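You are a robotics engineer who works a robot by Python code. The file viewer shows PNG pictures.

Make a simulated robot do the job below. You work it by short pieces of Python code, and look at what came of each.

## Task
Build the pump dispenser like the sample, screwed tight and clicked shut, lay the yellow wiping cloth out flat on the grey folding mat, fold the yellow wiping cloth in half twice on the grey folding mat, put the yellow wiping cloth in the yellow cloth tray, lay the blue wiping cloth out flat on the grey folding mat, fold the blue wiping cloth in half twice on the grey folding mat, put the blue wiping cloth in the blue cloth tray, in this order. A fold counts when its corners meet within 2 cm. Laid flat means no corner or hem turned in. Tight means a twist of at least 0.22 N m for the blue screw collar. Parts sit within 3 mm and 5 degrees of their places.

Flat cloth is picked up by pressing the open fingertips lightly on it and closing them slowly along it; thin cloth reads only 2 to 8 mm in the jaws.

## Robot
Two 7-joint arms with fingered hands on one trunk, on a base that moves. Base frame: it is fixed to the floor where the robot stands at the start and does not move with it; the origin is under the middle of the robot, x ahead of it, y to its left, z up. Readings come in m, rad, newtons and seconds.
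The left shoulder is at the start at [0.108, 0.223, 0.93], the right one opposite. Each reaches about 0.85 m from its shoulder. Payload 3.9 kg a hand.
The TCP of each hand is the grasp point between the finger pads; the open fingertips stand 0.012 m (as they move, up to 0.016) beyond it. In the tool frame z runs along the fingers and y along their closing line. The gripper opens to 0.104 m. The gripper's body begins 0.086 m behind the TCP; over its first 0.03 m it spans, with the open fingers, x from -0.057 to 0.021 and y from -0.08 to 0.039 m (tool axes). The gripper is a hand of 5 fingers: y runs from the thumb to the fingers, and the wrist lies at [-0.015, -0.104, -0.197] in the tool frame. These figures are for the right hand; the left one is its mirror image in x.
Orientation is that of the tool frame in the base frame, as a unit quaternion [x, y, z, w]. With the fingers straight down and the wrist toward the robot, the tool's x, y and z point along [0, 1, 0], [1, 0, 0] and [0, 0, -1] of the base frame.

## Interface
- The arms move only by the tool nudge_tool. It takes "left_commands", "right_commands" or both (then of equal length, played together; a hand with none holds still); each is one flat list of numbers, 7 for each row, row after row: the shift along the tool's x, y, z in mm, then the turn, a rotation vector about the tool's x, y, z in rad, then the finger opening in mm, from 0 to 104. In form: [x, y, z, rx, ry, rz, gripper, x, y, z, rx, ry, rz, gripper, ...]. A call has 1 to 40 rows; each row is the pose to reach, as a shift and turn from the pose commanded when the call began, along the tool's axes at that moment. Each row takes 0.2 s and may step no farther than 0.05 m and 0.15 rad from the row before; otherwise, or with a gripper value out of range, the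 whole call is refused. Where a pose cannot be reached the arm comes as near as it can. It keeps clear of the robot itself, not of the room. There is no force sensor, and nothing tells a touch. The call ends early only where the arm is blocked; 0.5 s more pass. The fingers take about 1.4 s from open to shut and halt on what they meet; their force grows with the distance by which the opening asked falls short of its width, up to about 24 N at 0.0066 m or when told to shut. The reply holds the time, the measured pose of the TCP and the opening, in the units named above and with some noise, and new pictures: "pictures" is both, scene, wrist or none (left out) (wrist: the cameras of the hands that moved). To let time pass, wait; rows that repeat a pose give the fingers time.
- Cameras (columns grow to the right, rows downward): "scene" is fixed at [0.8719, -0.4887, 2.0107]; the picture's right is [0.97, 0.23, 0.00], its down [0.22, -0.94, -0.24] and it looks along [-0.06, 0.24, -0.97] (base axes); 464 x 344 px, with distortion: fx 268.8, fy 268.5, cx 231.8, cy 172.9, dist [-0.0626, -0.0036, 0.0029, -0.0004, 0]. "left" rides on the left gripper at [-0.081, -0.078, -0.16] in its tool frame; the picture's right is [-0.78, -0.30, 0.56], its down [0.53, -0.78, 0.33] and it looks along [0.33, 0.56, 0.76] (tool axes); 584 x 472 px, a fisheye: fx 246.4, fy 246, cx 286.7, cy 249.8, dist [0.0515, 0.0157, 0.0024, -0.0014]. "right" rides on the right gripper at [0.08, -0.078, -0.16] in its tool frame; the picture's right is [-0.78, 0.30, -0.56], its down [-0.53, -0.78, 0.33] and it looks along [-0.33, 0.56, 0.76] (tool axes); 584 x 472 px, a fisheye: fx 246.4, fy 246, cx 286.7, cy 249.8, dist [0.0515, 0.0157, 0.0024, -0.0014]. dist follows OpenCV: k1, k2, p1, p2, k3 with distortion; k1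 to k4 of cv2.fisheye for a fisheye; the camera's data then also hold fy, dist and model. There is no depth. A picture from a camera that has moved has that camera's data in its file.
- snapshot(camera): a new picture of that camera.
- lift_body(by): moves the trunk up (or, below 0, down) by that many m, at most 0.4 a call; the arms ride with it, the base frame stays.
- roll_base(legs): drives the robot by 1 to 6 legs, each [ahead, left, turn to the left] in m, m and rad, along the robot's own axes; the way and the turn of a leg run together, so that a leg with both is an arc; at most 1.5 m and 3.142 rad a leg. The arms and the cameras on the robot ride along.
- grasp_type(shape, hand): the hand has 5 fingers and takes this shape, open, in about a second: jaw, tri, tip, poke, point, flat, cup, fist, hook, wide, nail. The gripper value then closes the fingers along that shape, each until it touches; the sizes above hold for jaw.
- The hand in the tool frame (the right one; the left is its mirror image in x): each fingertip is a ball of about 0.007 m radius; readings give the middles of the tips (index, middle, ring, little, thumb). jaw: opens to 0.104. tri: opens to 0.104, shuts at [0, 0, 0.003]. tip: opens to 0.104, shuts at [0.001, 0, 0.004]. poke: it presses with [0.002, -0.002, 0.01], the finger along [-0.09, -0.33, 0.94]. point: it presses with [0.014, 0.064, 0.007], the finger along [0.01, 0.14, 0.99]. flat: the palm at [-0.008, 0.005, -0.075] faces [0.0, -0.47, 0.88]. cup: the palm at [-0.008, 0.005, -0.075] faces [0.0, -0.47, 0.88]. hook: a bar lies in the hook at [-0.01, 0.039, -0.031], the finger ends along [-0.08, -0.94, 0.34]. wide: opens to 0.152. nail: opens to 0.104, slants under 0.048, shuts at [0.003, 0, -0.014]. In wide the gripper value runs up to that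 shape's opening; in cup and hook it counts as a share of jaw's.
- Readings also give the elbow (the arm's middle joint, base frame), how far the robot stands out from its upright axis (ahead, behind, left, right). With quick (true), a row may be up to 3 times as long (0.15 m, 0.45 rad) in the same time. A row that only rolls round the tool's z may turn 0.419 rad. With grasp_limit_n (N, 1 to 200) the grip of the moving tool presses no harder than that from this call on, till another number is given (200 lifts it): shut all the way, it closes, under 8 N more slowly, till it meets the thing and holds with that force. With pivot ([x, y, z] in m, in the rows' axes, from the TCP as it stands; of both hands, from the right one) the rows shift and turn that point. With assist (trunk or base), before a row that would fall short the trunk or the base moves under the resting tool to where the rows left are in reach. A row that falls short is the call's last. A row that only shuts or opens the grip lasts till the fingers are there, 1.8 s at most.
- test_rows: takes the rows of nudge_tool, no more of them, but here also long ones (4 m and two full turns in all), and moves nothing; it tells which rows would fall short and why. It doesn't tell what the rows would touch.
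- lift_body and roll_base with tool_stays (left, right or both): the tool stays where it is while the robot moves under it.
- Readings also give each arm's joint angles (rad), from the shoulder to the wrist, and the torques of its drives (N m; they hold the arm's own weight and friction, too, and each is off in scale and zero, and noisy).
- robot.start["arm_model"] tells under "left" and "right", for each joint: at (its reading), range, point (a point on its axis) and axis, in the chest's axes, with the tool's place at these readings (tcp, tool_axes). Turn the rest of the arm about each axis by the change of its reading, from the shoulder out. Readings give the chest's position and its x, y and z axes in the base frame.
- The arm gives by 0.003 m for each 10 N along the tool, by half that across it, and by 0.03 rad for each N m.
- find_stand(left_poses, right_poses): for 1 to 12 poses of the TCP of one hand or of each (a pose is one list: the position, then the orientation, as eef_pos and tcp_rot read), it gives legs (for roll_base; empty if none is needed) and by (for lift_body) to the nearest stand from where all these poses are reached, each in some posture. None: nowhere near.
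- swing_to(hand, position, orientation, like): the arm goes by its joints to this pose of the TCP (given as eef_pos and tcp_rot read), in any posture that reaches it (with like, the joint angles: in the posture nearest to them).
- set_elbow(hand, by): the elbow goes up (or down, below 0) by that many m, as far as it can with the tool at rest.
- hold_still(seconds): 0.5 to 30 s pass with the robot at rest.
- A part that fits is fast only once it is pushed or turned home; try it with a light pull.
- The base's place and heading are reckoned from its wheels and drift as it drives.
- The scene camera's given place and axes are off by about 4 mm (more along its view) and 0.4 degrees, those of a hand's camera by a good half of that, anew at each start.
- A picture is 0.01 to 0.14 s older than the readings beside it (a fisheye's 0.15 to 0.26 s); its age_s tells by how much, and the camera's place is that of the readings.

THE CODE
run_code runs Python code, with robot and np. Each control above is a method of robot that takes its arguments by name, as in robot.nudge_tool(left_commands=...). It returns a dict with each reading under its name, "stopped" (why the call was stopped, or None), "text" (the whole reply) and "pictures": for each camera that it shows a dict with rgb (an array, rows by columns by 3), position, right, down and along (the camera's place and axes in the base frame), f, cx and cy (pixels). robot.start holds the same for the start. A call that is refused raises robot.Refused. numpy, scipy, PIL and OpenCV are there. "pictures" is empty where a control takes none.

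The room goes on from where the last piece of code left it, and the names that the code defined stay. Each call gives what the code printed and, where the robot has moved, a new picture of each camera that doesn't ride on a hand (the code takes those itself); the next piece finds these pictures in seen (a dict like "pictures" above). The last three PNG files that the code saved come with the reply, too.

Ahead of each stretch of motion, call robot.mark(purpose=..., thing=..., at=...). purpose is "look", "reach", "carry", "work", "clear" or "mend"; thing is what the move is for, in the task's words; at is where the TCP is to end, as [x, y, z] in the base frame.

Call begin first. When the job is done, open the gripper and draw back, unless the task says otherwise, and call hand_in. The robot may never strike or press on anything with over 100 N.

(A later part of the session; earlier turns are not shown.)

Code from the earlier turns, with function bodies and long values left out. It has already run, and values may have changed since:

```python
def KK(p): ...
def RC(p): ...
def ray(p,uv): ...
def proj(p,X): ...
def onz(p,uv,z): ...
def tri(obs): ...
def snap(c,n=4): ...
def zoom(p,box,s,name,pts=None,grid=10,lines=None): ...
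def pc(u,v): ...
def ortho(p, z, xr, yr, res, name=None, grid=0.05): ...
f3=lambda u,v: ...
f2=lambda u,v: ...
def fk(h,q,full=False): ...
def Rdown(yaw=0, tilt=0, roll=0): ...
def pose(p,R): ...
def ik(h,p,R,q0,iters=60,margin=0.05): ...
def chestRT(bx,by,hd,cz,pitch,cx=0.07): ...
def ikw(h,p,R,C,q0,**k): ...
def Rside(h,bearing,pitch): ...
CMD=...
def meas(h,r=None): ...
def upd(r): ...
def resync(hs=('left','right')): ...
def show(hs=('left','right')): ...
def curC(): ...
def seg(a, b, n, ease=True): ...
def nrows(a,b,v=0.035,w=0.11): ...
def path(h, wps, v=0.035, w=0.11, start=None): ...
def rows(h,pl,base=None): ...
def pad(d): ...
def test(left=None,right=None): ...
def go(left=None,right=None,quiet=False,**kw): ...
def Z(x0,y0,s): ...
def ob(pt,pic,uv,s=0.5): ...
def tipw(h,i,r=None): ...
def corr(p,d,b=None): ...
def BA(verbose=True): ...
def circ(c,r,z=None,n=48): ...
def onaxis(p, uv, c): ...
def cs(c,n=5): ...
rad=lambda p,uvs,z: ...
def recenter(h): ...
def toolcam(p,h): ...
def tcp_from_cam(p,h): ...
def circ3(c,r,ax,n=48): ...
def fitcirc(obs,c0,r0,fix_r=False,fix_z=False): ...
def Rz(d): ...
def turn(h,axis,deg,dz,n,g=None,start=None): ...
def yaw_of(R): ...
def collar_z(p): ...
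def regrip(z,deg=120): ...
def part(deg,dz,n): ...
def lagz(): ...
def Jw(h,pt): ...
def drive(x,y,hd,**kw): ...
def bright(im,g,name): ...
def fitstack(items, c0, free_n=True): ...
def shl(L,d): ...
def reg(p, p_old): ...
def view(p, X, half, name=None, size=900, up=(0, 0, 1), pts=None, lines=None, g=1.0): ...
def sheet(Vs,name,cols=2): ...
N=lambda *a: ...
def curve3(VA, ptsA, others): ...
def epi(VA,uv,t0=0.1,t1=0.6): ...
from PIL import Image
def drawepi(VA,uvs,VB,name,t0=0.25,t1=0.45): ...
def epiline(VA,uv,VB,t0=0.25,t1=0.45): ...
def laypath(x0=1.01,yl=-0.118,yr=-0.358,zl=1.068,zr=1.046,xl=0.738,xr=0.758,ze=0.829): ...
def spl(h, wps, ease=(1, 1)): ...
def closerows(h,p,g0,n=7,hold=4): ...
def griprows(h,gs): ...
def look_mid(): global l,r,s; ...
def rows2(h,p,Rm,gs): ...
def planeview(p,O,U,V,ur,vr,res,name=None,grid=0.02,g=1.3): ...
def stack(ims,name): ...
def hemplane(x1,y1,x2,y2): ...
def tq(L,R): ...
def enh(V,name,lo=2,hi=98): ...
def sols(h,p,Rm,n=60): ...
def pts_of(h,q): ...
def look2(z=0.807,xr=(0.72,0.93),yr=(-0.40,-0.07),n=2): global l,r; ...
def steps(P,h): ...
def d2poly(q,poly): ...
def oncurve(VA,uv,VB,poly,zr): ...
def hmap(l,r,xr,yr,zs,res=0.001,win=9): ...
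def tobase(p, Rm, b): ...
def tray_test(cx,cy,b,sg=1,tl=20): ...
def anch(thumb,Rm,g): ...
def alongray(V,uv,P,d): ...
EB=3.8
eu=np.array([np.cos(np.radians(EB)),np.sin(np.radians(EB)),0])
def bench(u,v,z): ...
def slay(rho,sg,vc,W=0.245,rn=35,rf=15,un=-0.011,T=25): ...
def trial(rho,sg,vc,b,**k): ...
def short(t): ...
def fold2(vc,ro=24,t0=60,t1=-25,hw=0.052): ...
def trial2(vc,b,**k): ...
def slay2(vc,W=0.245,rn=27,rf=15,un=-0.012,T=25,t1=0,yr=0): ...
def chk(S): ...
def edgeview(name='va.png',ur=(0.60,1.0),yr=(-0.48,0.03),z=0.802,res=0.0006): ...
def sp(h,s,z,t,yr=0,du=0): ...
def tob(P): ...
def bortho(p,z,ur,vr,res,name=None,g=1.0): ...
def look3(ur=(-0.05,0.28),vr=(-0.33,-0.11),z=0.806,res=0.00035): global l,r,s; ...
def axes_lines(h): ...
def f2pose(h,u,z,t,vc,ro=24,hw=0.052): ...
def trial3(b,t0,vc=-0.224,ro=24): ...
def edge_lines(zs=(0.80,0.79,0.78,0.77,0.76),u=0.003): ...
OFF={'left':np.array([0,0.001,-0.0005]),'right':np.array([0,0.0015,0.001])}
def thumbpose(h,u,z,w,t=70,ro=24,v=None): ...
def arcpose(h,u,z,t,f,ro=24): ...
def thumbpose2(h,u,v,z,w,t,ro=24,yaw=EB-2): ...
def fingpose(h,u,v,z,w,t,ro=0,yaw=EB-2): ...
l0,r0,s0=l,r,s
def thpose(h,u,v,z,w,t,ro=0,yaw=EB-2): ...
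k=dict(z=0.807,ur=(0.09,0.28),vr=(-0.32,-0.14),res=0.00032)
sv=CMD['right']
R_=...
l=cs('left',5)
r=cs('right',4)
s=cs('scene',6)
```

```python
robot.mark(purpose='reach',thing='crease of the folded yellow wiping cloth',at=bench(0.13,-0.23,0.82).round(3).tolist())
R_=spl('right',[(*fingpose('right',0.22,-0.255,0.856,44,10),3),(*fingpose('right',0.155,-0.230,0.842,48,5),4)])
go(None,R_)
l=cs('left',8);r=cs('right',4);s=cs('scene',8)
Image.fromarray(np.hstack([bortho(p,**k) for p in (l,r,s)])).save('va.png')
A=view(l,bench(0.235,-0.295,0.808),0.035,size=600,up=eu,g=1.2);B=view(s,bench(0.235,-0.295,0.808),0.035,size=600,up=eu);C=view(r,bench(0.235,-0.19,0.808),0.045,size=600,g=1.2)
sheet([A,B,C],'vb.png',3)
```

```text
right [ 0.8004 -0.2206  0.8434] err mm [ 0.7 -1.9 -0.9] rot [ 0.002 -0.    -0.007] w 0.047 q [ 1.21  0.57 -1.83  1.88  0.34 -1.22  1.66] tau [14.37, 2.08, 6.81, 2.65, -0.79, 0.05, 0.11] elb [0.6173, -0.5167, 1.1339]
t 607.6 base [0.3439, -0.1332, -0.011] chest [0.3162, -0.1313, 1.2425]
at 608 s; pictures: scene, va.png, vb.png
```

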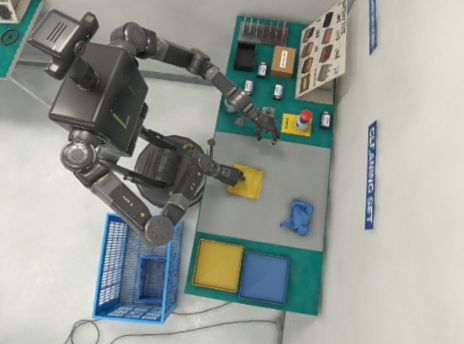

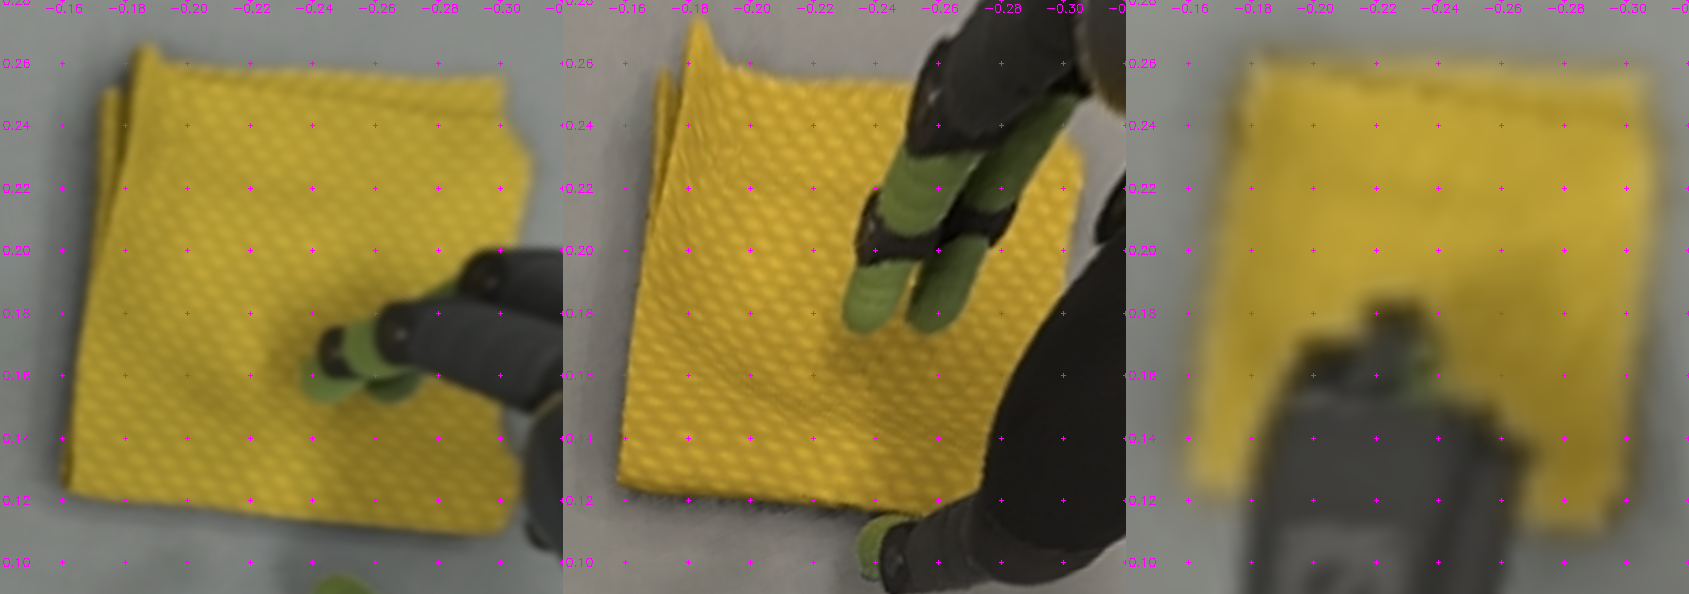

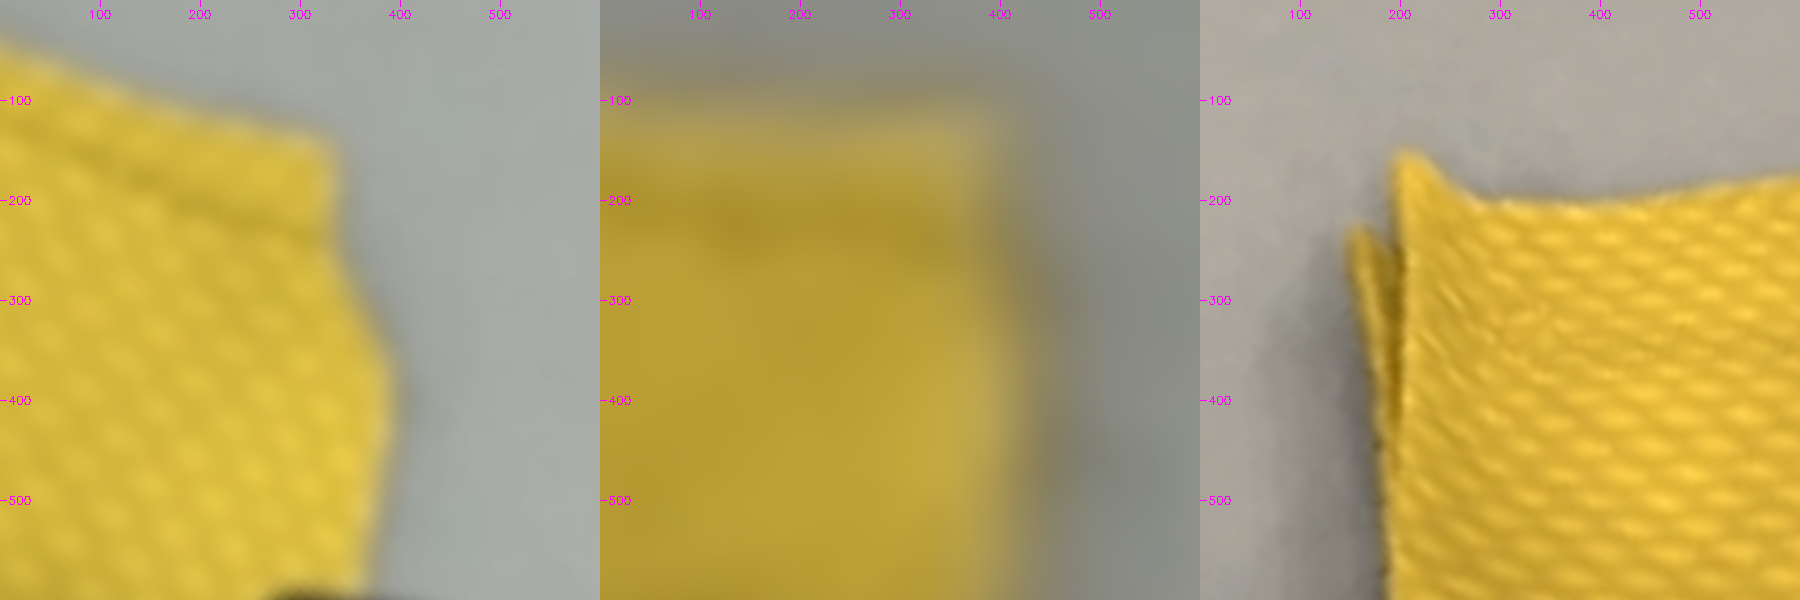

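```python
YW=EB-3
R_=spl('right',[(*fingpose('right',0.151,-0.230,0.826,42,3,0,YW),2),(*fingpose('right',0.151,-0.230,0.8115,40,1,0,YW),3)])
sv=CMD['right'];CMD['right']=R_[-1]
R_+=spl('right',[(*fingpose('right',0.151,-0.230,0.8115,30,2,0,YW),3),(*fingpose('right',0.151,-0.230,0.8117,17,4,0,YW),5)])
CMD['right']=sv
go(None,R_)
def pv(X,half=0.06):
    global l,r,s
    l=cs('left',6);r=cs('right',4);s=cs('scene',6)
    A=view(l,X,half,size=800,g=1.2);B=view(r,X,half,size=800,g=1.2);sheet([A,B],'vb.png')
    Image.fromarray(np.hstack([bortho(p,**k) for p in (l,r,s)])).save('va.png')
    print([np.round(tob(tipw('right',i)),4).tolist() for i in (0,1,4)]);return A,B
A,B=pv(bench(0.135,-0.215,0.815))
```

```text
right [ 0.8121 -0.2198  0.8158] err mm [ 0.9 -1.6  0.2] rot [ 0.005 -0.001 -0.001] w 0.0155 q [ 1.18  0.52 -1.85  1.77  0.33 -1.15  1.68] tau [15.37, 2.13, 6.97, 2.47, -0.66, -0.06, 0.08] elb [0.6188, -0.506, 1.1253]
t 610.7 base [0.3439, -0.1332, -0.011] chest [0.3163, -0.1321, 1.2437]
[[0.1475, -0.2214, 0.8145], [0.1473, -0.2394, 0.8142], [0.1307, -0.2276, 0.815]]
at 611 s; pictures: scene, vb.png, va.png
```

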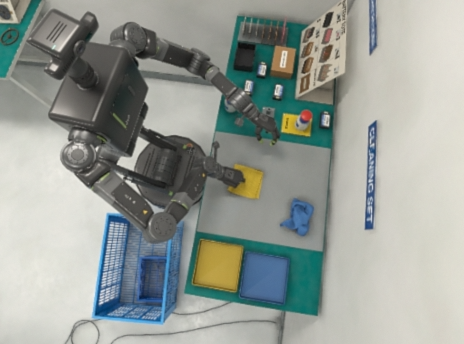

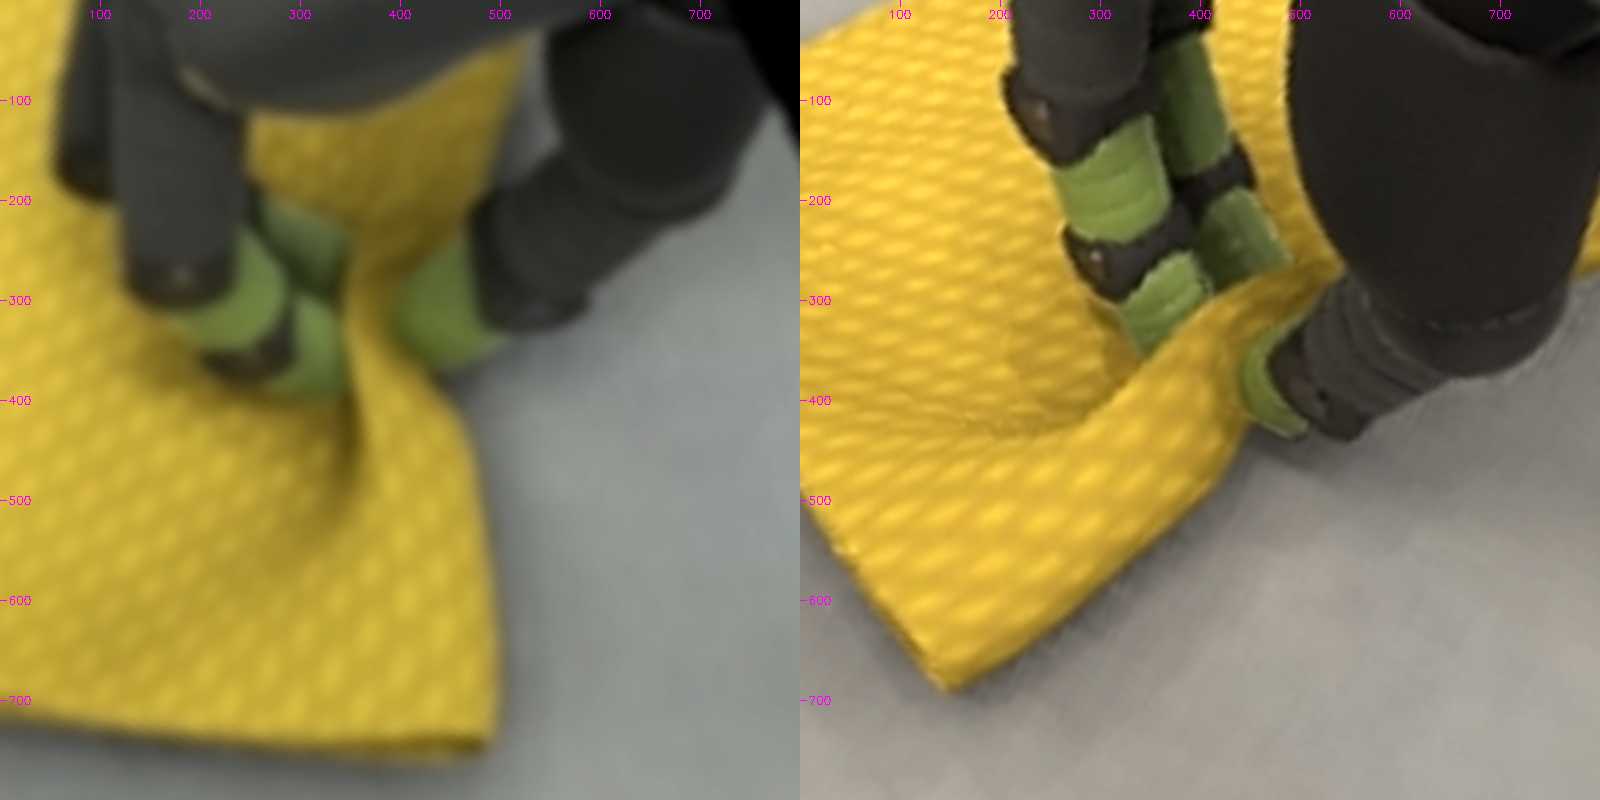

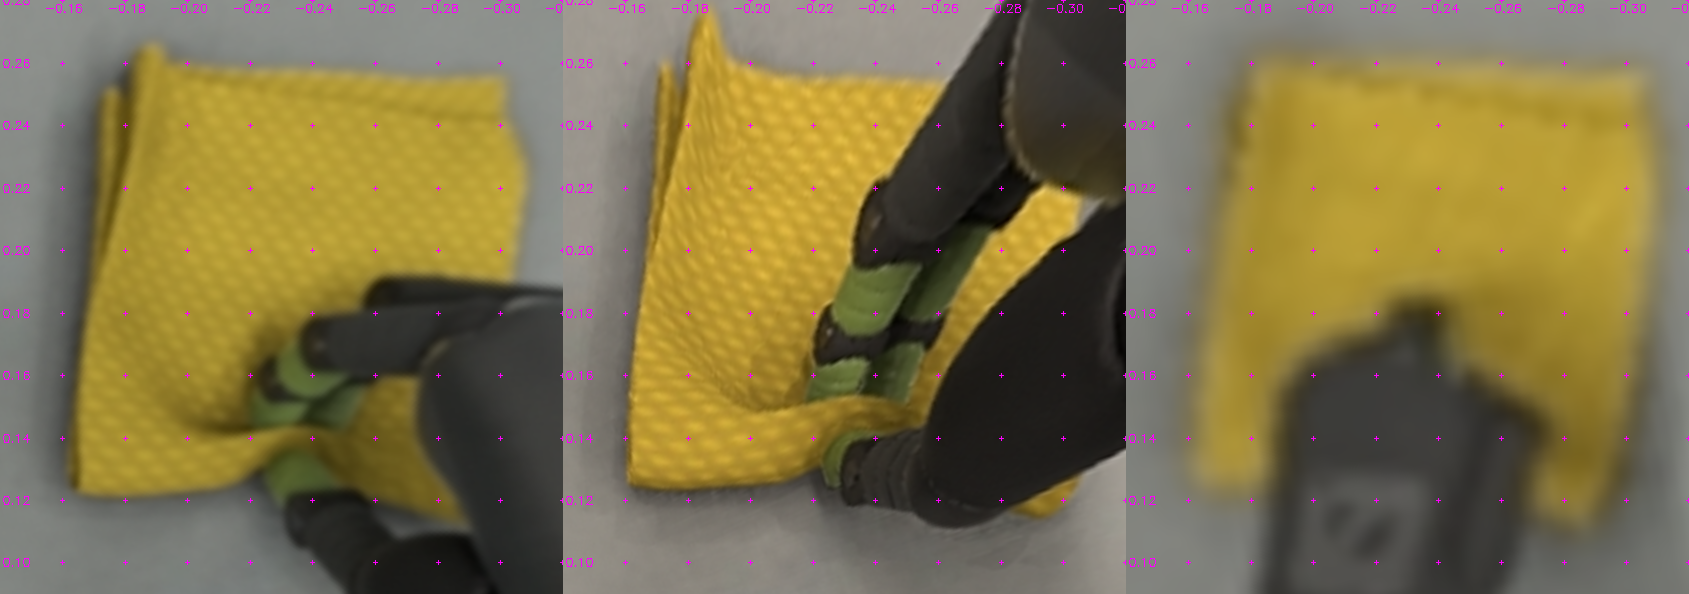

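```python
robot.mark(purpose='carry',thing='folded yellow wiping cloth to the yellow cloth tray',at=bench(0.075,-0.597,0.82).round(3).tolist())
p0=bench(0.139,-0.230,0.8155)+OFF['right']
R_=spl('right',[(p0,Rdown(YW,4),0,3),(p0,None,0,1),(p0+[0,0,0.012],None,0,2),(bench(0.152,-0.230,0.862),Rdown(YW,14),0,4)])
go(None,R_,grasp_limit_n=10)
A,B=pv(bench(0.17,-0.23,0.835),0.10)
```

```text
right [ 0.8278 -0.2214  0.8627] err mm [-0.1 -2.   0.7] rot [ 0.004 -0.002 -0.002] w 0.0072 q [ 1.21  0.56 -1.84  1.87  0.17 -1.24  1.74] tau [14.25, 1.58, 7.19, 2.58, -0.87, -0.21, 0.12] elb [0.6187, -0.5178, 1.1348]
t 613.7 base [0.3439, -0.1332, -0.011] chest [0.3163, -0.1322, 1.2439]
[[0.1615, -0.224, 0.8618], [0.1611, -0.2412, 0.8634], [0.1463, -0.2306, 0.8587]]
at 614 s; pictures: scene, vb.png, va.png
```

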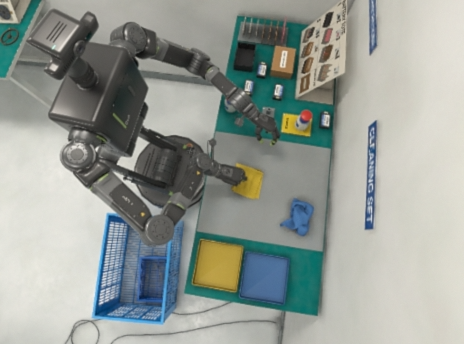

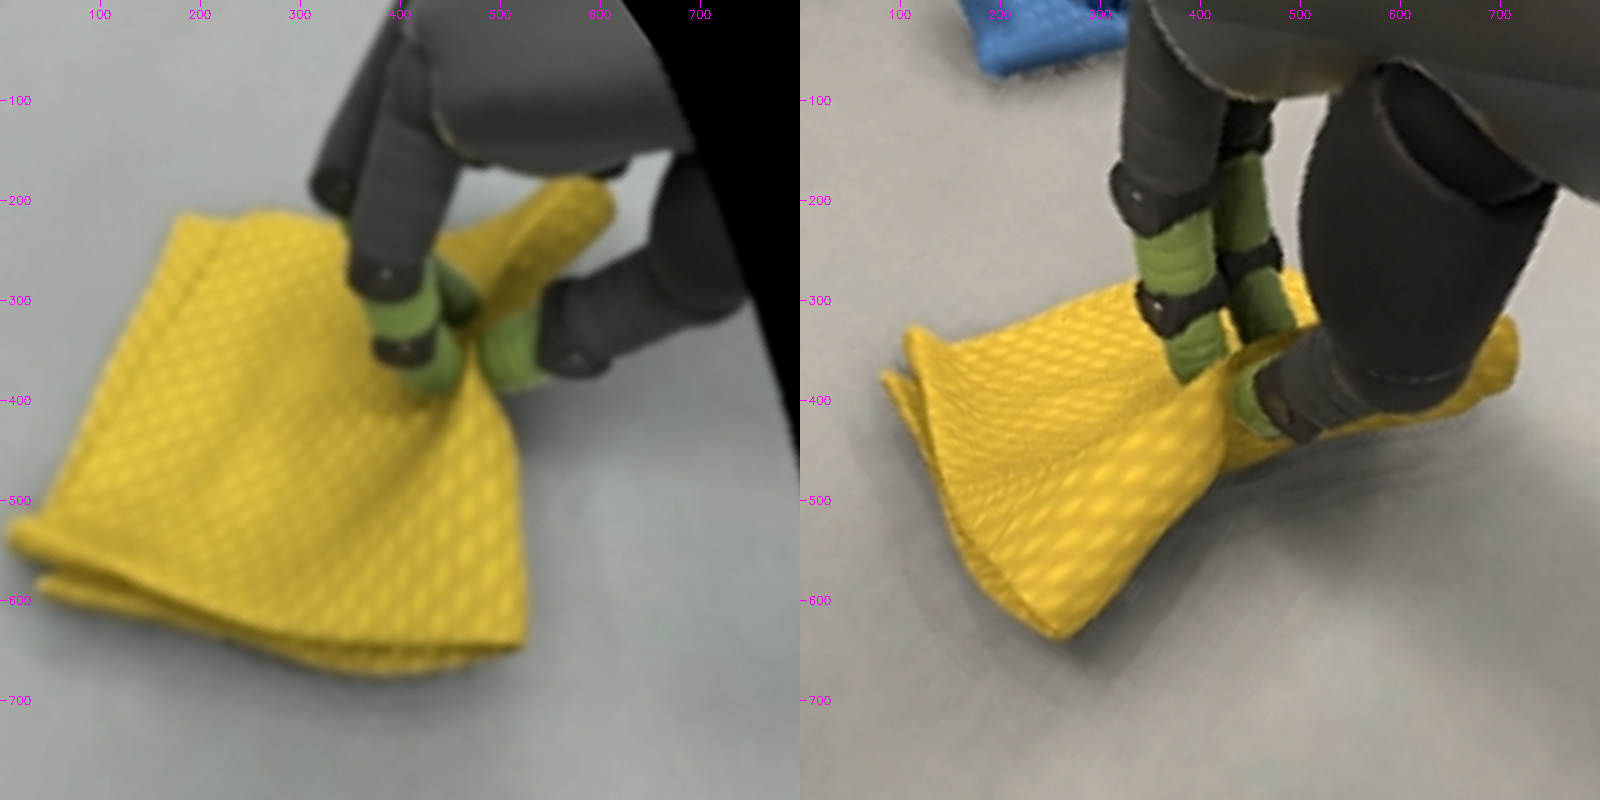

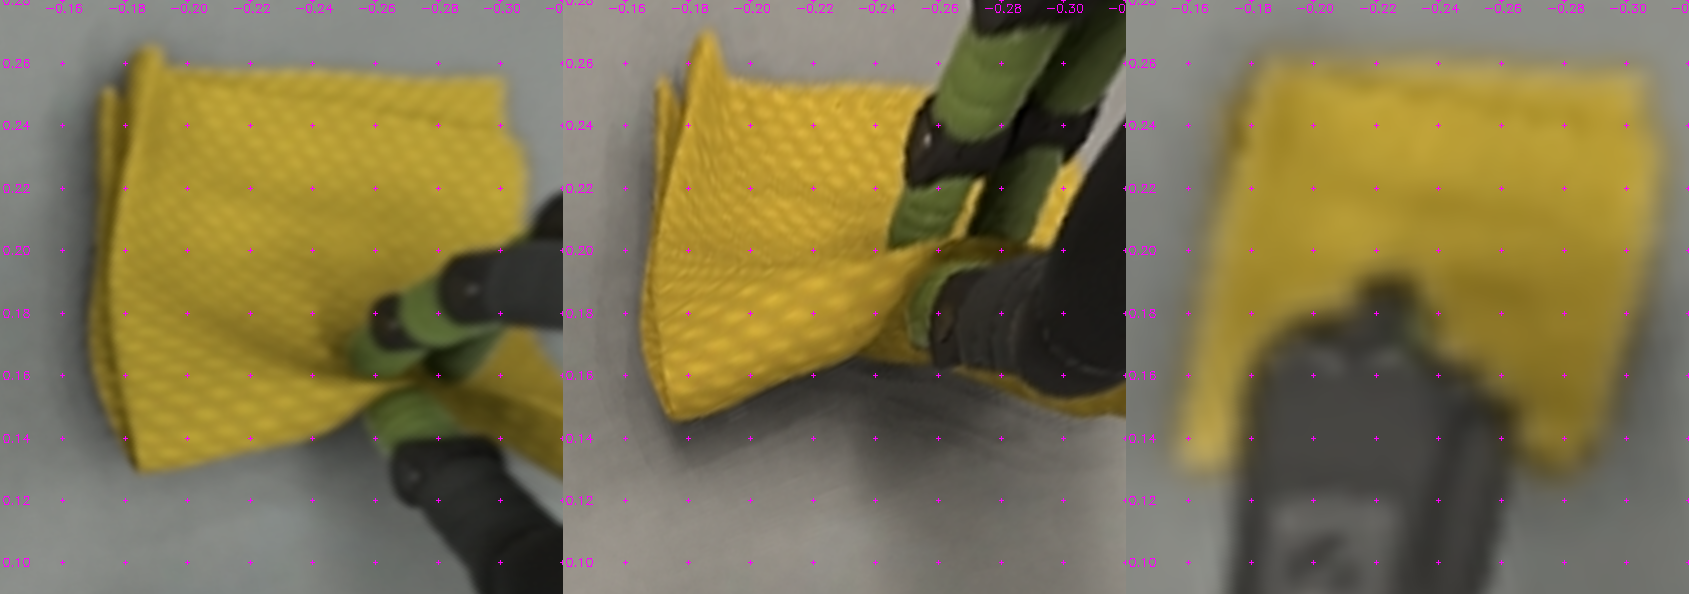

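```python
R_=spl('right',[(bench(0.185,-0.232,0.915),Rdown(YW,20),0,4),(bench(0.19,-0.26,0.96),Rdown(YW,22),0,3),(bench(0.175,-0.33,0.972),Rdown(YW,22),0,4)])
go(None,R_)
l=cs('left',6);r=cs('right',4);s=cs('scene',6)
X=bench(0.19,-0.33,0.90)
A=view(l,X,0.13,size=600,g=1.2);B=view(r,X,0.13,size=600,g=1.2);C=view(s,X,0.15,size=600,up=eu);sheet([A,B,C],'vb.png',3)
```

```text
right [ 0.8573 -0.3195  0.9718] err mm [-0.2 -1.8 -0.2] rot [ 0.006  0.003 -0.001] w 0.0072 q [ 1.41  0.9  -1.8   2.07  0.22 -1.12  1.61] tau [13.04, 1.49, 7.63, 1.55, -0.81, -0.09, 0.04] elb [0.5644, -0.5997, 1.1991]
t 616.5 base [0.3439, -0.1332, -0.011] chest [0.3156, -0.1316, 1.2398]
at 617 s; pictures: scene, vb.png
```

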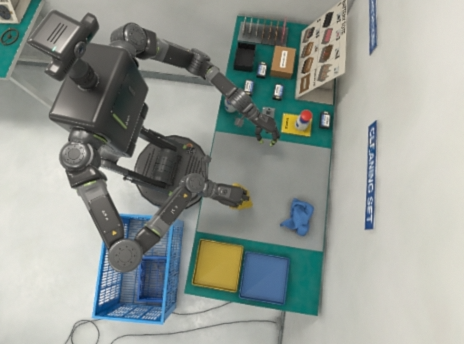

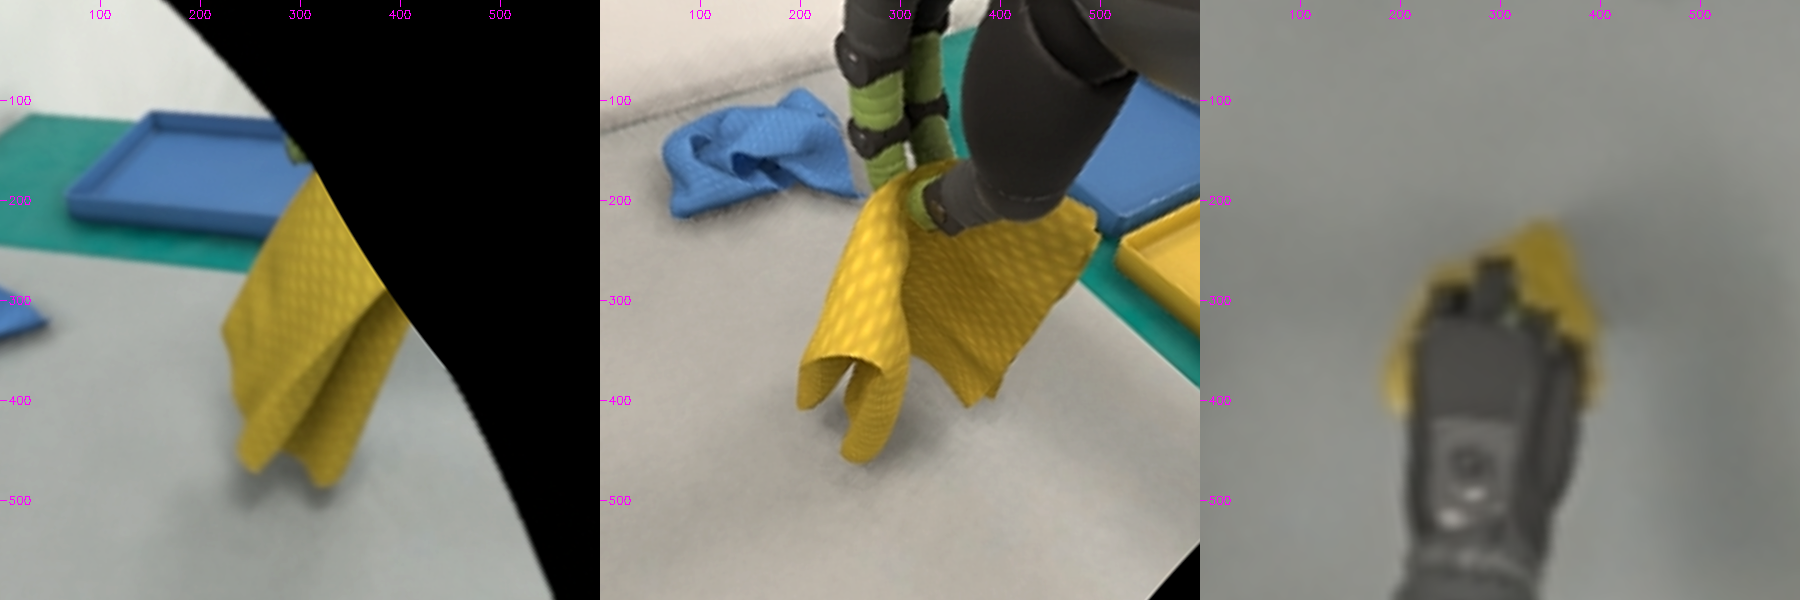

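```python
for nm,a,b in (('upper left',(255,472),(205,408)),('lower left',(330,487),(255,462)),('nose left',(388,288),(255,357))):
    X=tri([(A,a),(B,b)]);print(nm,tob(X[0]),X[1])
X=tri([(B,(372,405)),(C,(345,220))]);print('right corner',tob(X[0]),X[1])
X=tri([(B,(498,225)),(C,(392,405))]);print('right nose',tob(X[0]),X[1])
print(tob(meas('right')[0]))
# tray
V=view(r,bench(0.19,-0.55,0.81),0.12,size=800,g=1.1);Vs=view(s,bench(0.125,-0.598,0.81),0.13,size=800,up=eu);sheet([V,Vs],'va.png')
```

```text
upper left [ 0.199  -0.2811  0.8418] [array([1.3, 1.4]), array([-0.1, -1.7])]
lower left [ 0.1677 -0.2909  0.8284] [array([1.6, 1.6]), array([-0.1, -2.1])]
nose left [ 0.1494 -0.288   0.9384] [array([2. , 2.3]), array([-0.3, -3.3])]
right corner [ 0.2081 -0.3567  0.7901] [array([-50.1, -22.1]), array([34.3, 49. ])]
right nose [ 0.1409 -0.3818  0.9555] [array([3.9, 1.2]), array([-1.6, -2.4])]
[ 0.1747 -0.3318  0.9718]
at 617 s; pictures: va.png
```

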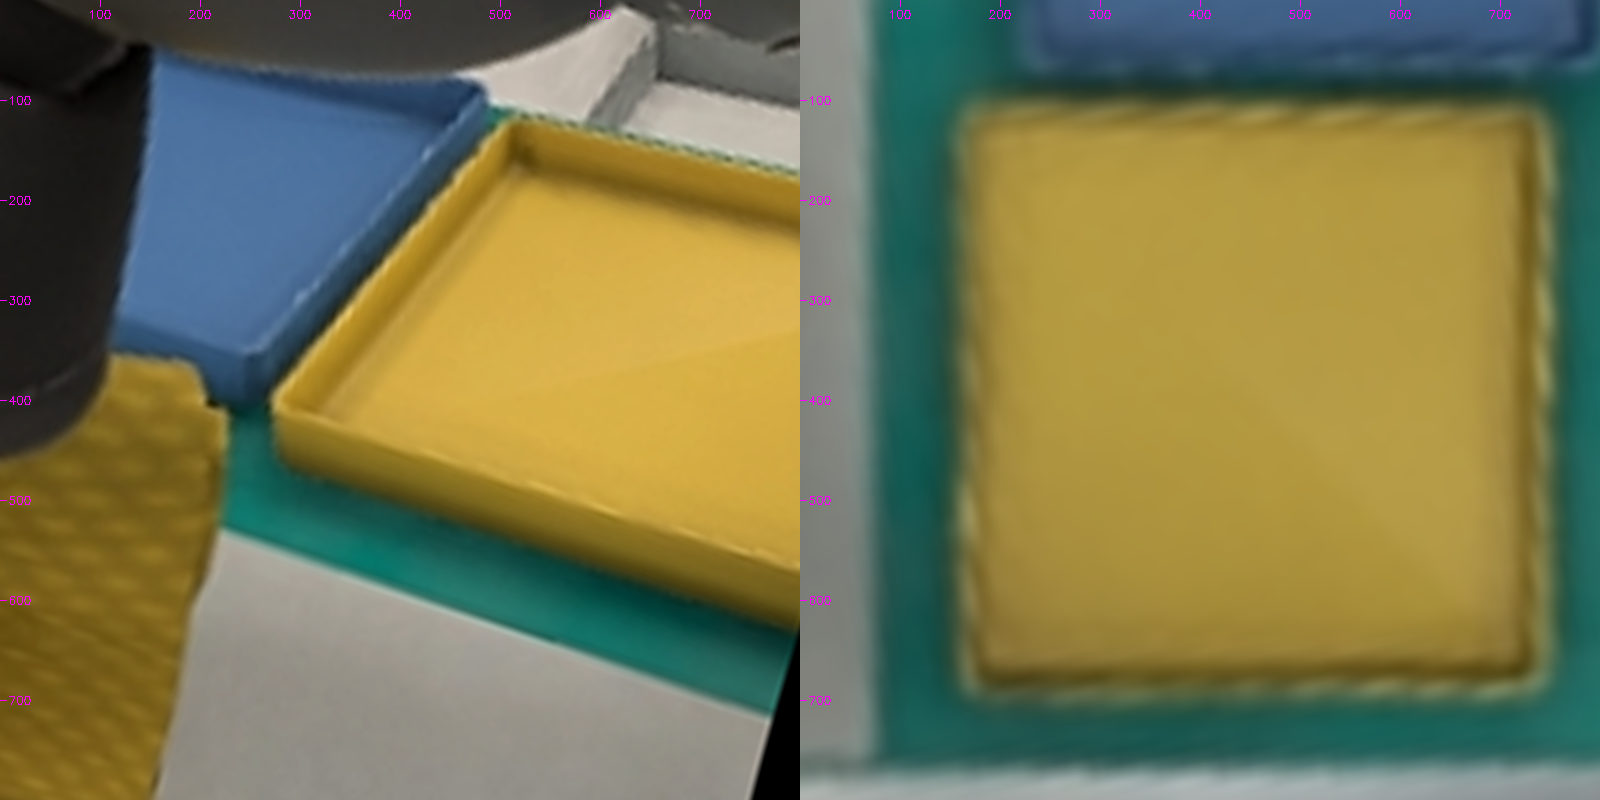

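```python
for nm,a,b in (('far left',(280,405),(165,105)),('far right',(515,122),(745,105))):
    X=tri([(V,a),(Vs,b)]);print(nm,tob(X[0]),X[1])
print(tob(onz(Vs,(168,692),0.822)),tob(onz(Vs,(745,688),0.822)))
TV=-0.597
R_=spl('right',[(bench(0.172,-0.42,0.99),Rdown(EB-2,27),0,4),(bench(0.175,-0.56,0.985),Rdown(EB,33),0,5),(bench(0.18,TV,0.955),Rdown(EB,35),0,4)])
print(steps(R_,'right'),tq(None,R_))
go(None,R_)
l=cs('left',6);r=cs('right',4);s=cs('scene',6)
X=bench(0.19,TV,0.87)
A=view(l,X,0.15,size=600,g=1.2);B=view(r,X,0.13,size=600,g=1.2);C=view(s,X,0.15,size=600,up=eu);sheet([A,B,C],'vb.png',3)
```

```text
far left [ 0.2182 -0.523   0.8185] [array([-7.6,  0.3]), array([3.4, 6. ])]
far right [ 0.2188 -0.7106  0.8163] [array([-5.5, -0.1]), array([2.2, 6. ])]
[ 0.0319 -0.5223  0.822 ] [ 0.0314 -0.7096  0.822 ]
(np.float64(0.03235218204809273), 0.022248398218663784) every row is in reach
right [ 0.8799 -0.5856  0.9552] err mm [-0.3 -1.8  0.2] rot [ 0.003  0.001 -0.   ] w 0.0072 q [ 1.07  1.37 -1.57  1.65 -0.76 -0.28  2.27] tau [10.11, 7.56, 7.62, 0.85, -0.13, -0.78, 0.06] elb [0.4234, -0.6711, 1.2022]
t 621.1 base [0.3439, -0.1332, -0.011] chest [0.3163, -0.1338, 1.2435]
at 621 s; pictures: scene, vb.png
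```

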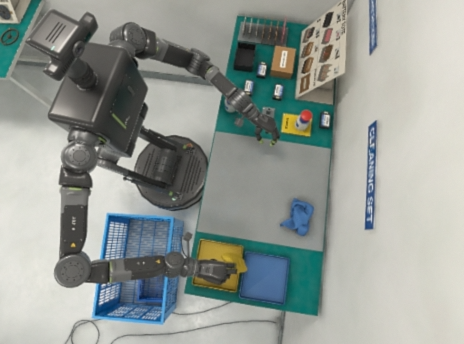

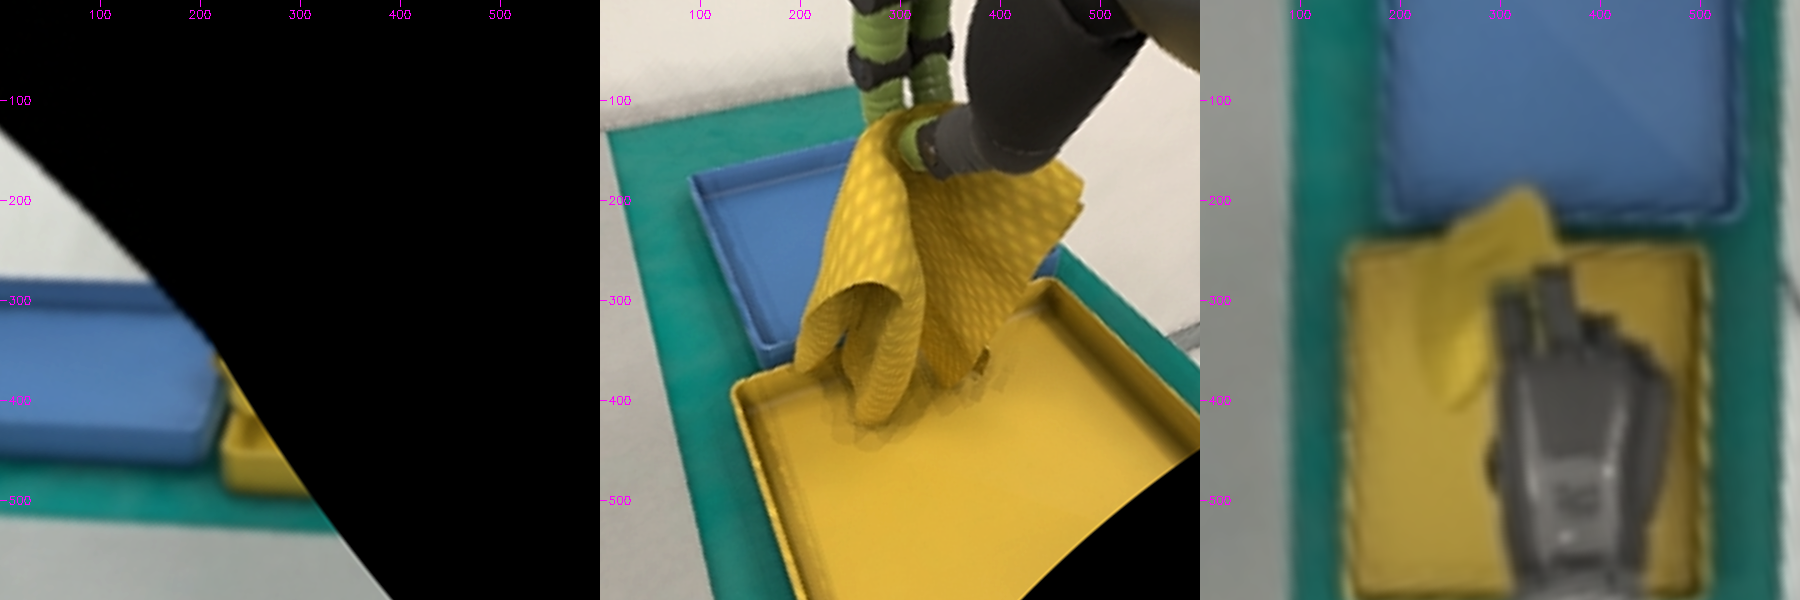

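```python
TV=-0.613
R_=spl('right',[(bench(0.181,TV,0.953),Rdown(EB,35),0,3),(bench(0.165,TV,0.932),Rdown(EB,33),0,3),(bench(0.13,TV,0.903),Rdown(EB,28),0,4),(bench(0.108,TV,0.875),Rdown(EB,22),0,3)])
go(None,R_)
r=cs('right',4);s=cs('scene',6)
X=bench(0.15,TV,0.83)
B=view(r,X,0.13,size=800,g=1.1);C=view(s,bench(0.125,TV,0.81),0.13,size=800,up=eu);sheet([B,C],'vb.png',2)
```

```text
right [ 0.8082 -0.6067  0.8739] err mm [-1.2 -2.2 -1.1] rot [ 0.005 -0.    -0.002] w 0.0072 q [ 0.96  1.43 -1.62  1.65 -0.68 -0.2   2.2 ] tau [8.8, 8.22, 7.17, 0.67, -0.05, -0.53, 0.08] elb [0.4041, -0.677, 1.204]
t 624.4 base [0.3439, -0.1332, -0.011] chest [0.3161, -0.1339, 1.2435]
at 624 s; pictures: scene, vb.png
```

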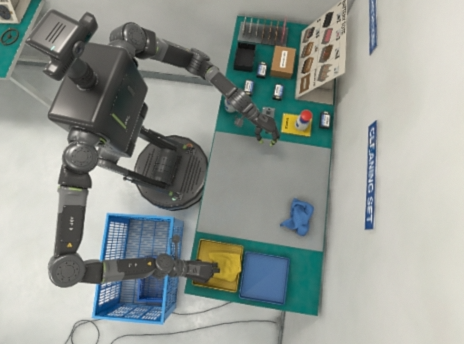

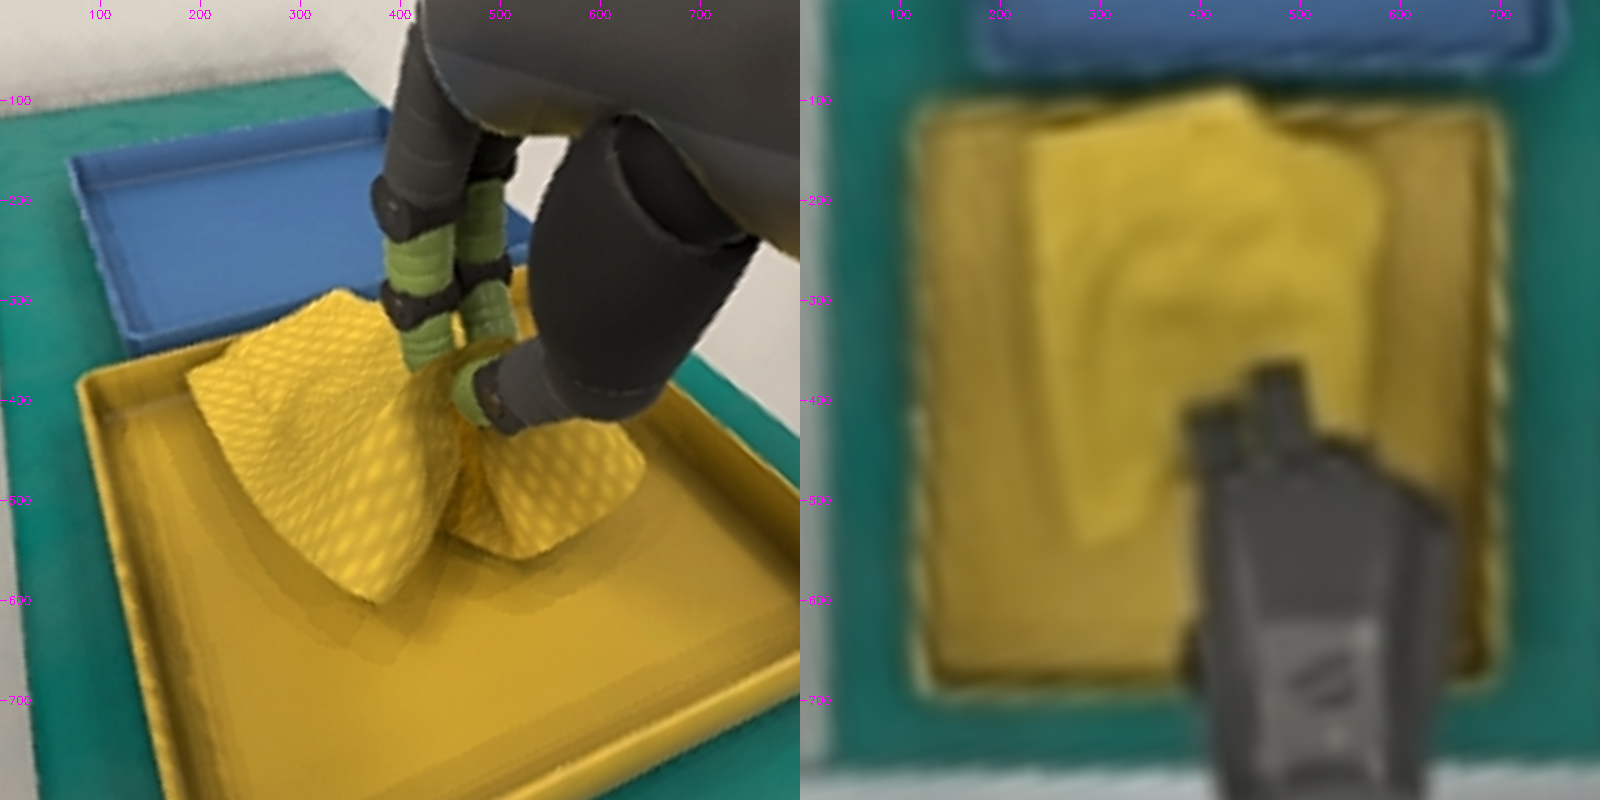

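```python
R_=spl('right',[(bench(0.085,TV-0.002,0.852),Rdown(EB,14),0,3),(bench(0.074,TV-0.003,0.832),Rdown(EB,8),0,3)])
go(None,R_)
r=cs('right',4);s=cs('scene',8)
X=bench(0.12,TV,0.82)
B=view(r,X,0.12,size=800,g=1.1);C=view(s,bench(0.125,TV,0.81),0.12,size=800,up=eu);sheet([B,C],'vb.png',2)
```

```text
right [ 0.7743 -0.6121  0.8324] err mm [-1.4 -2.4  0.4] rot [-0.    -0.    -0.003] w 0.0072 q [ 1.48  1.37 -2.24  1.62  0.16 -0.16  1.49] tau [8.68, 1.69, 6.35, 0.18, -0.12, 0.02, 0.11] elb [0.4286, -0.6724, 1.2235]
t 626.1 base [0.3439, -0.1332, -0.011] chest [0.3161, -0.1339, 1.2435]
at 626 s; pictures: scene, vb.png
```

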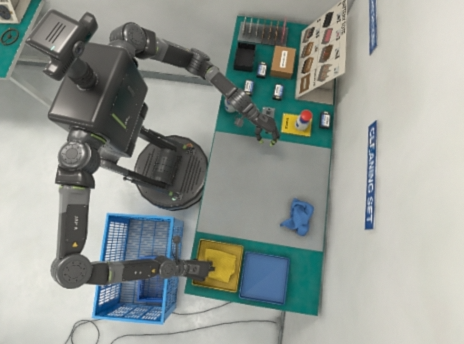

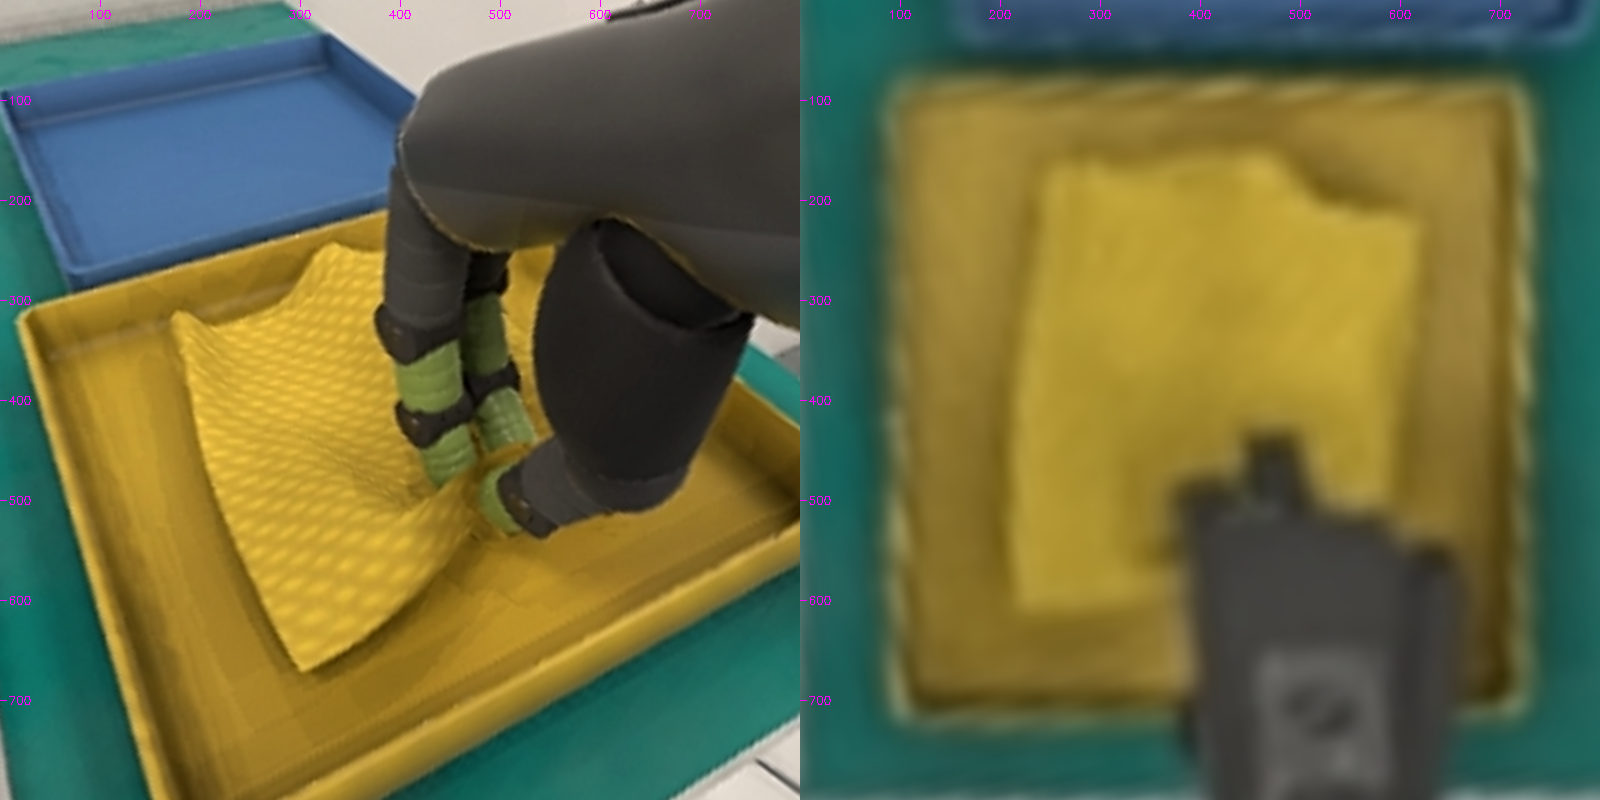

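```python
robot.mark(purpose='clear',thing='yellow wiping cloth in the yellow cloth tray',at=bench(0.17,-0.66,0.90).round(3).tolist())
v_=TV-0.003
R_=spl('right',[(bench(0.075,v_,0.823),Rdown(EB,5),0,2),(bench(0.0745,v_,0.823),Rdown(EB,4),28,3),(bench(0.078,v_,0.85),Rdown(EB,4),30,2),(bench(0.13,v_-0.02,0.89),Rdown(EB,4),30,3),(bench(0.20,-0.69,0.895),Rdown(EB,4),30,4)])
print(tq(None,R_))
go(None,R_)
r=cs('right',6);s=cs('scene',8)
X=bench(0.125,TV,0.81)
B=view(r,X,0.11,size=900,g=1.1,up=eu);C=view(s,X,0.11,size=900,up=eu);sheet([B,C],'vb.png',2);print(tob(r['position']))
```

```text
every row is in reach
right [ 0.9077 -0.6766  0.8963] err mm [ 1.4 -1.4  1.3] rot [ 0.01   0.001 -0.002] w 0.0274 q [ 1.44  1.07 -1.96  0.96  2.18 -0.45 -0.5 ] tau [14.24, 2.86, 5.82, -0.96, 0.13, 0.88, 0.13] elb [0.5214, -0.6346, 1.2132]
t 629.3 base [0.3439, -0.1332, -0.011] chest [0.3156, -0.134, 1.2436]
[ 0.1106 -0.6093  1.0516]
at 629 s; pictures: scene, vb.png
```

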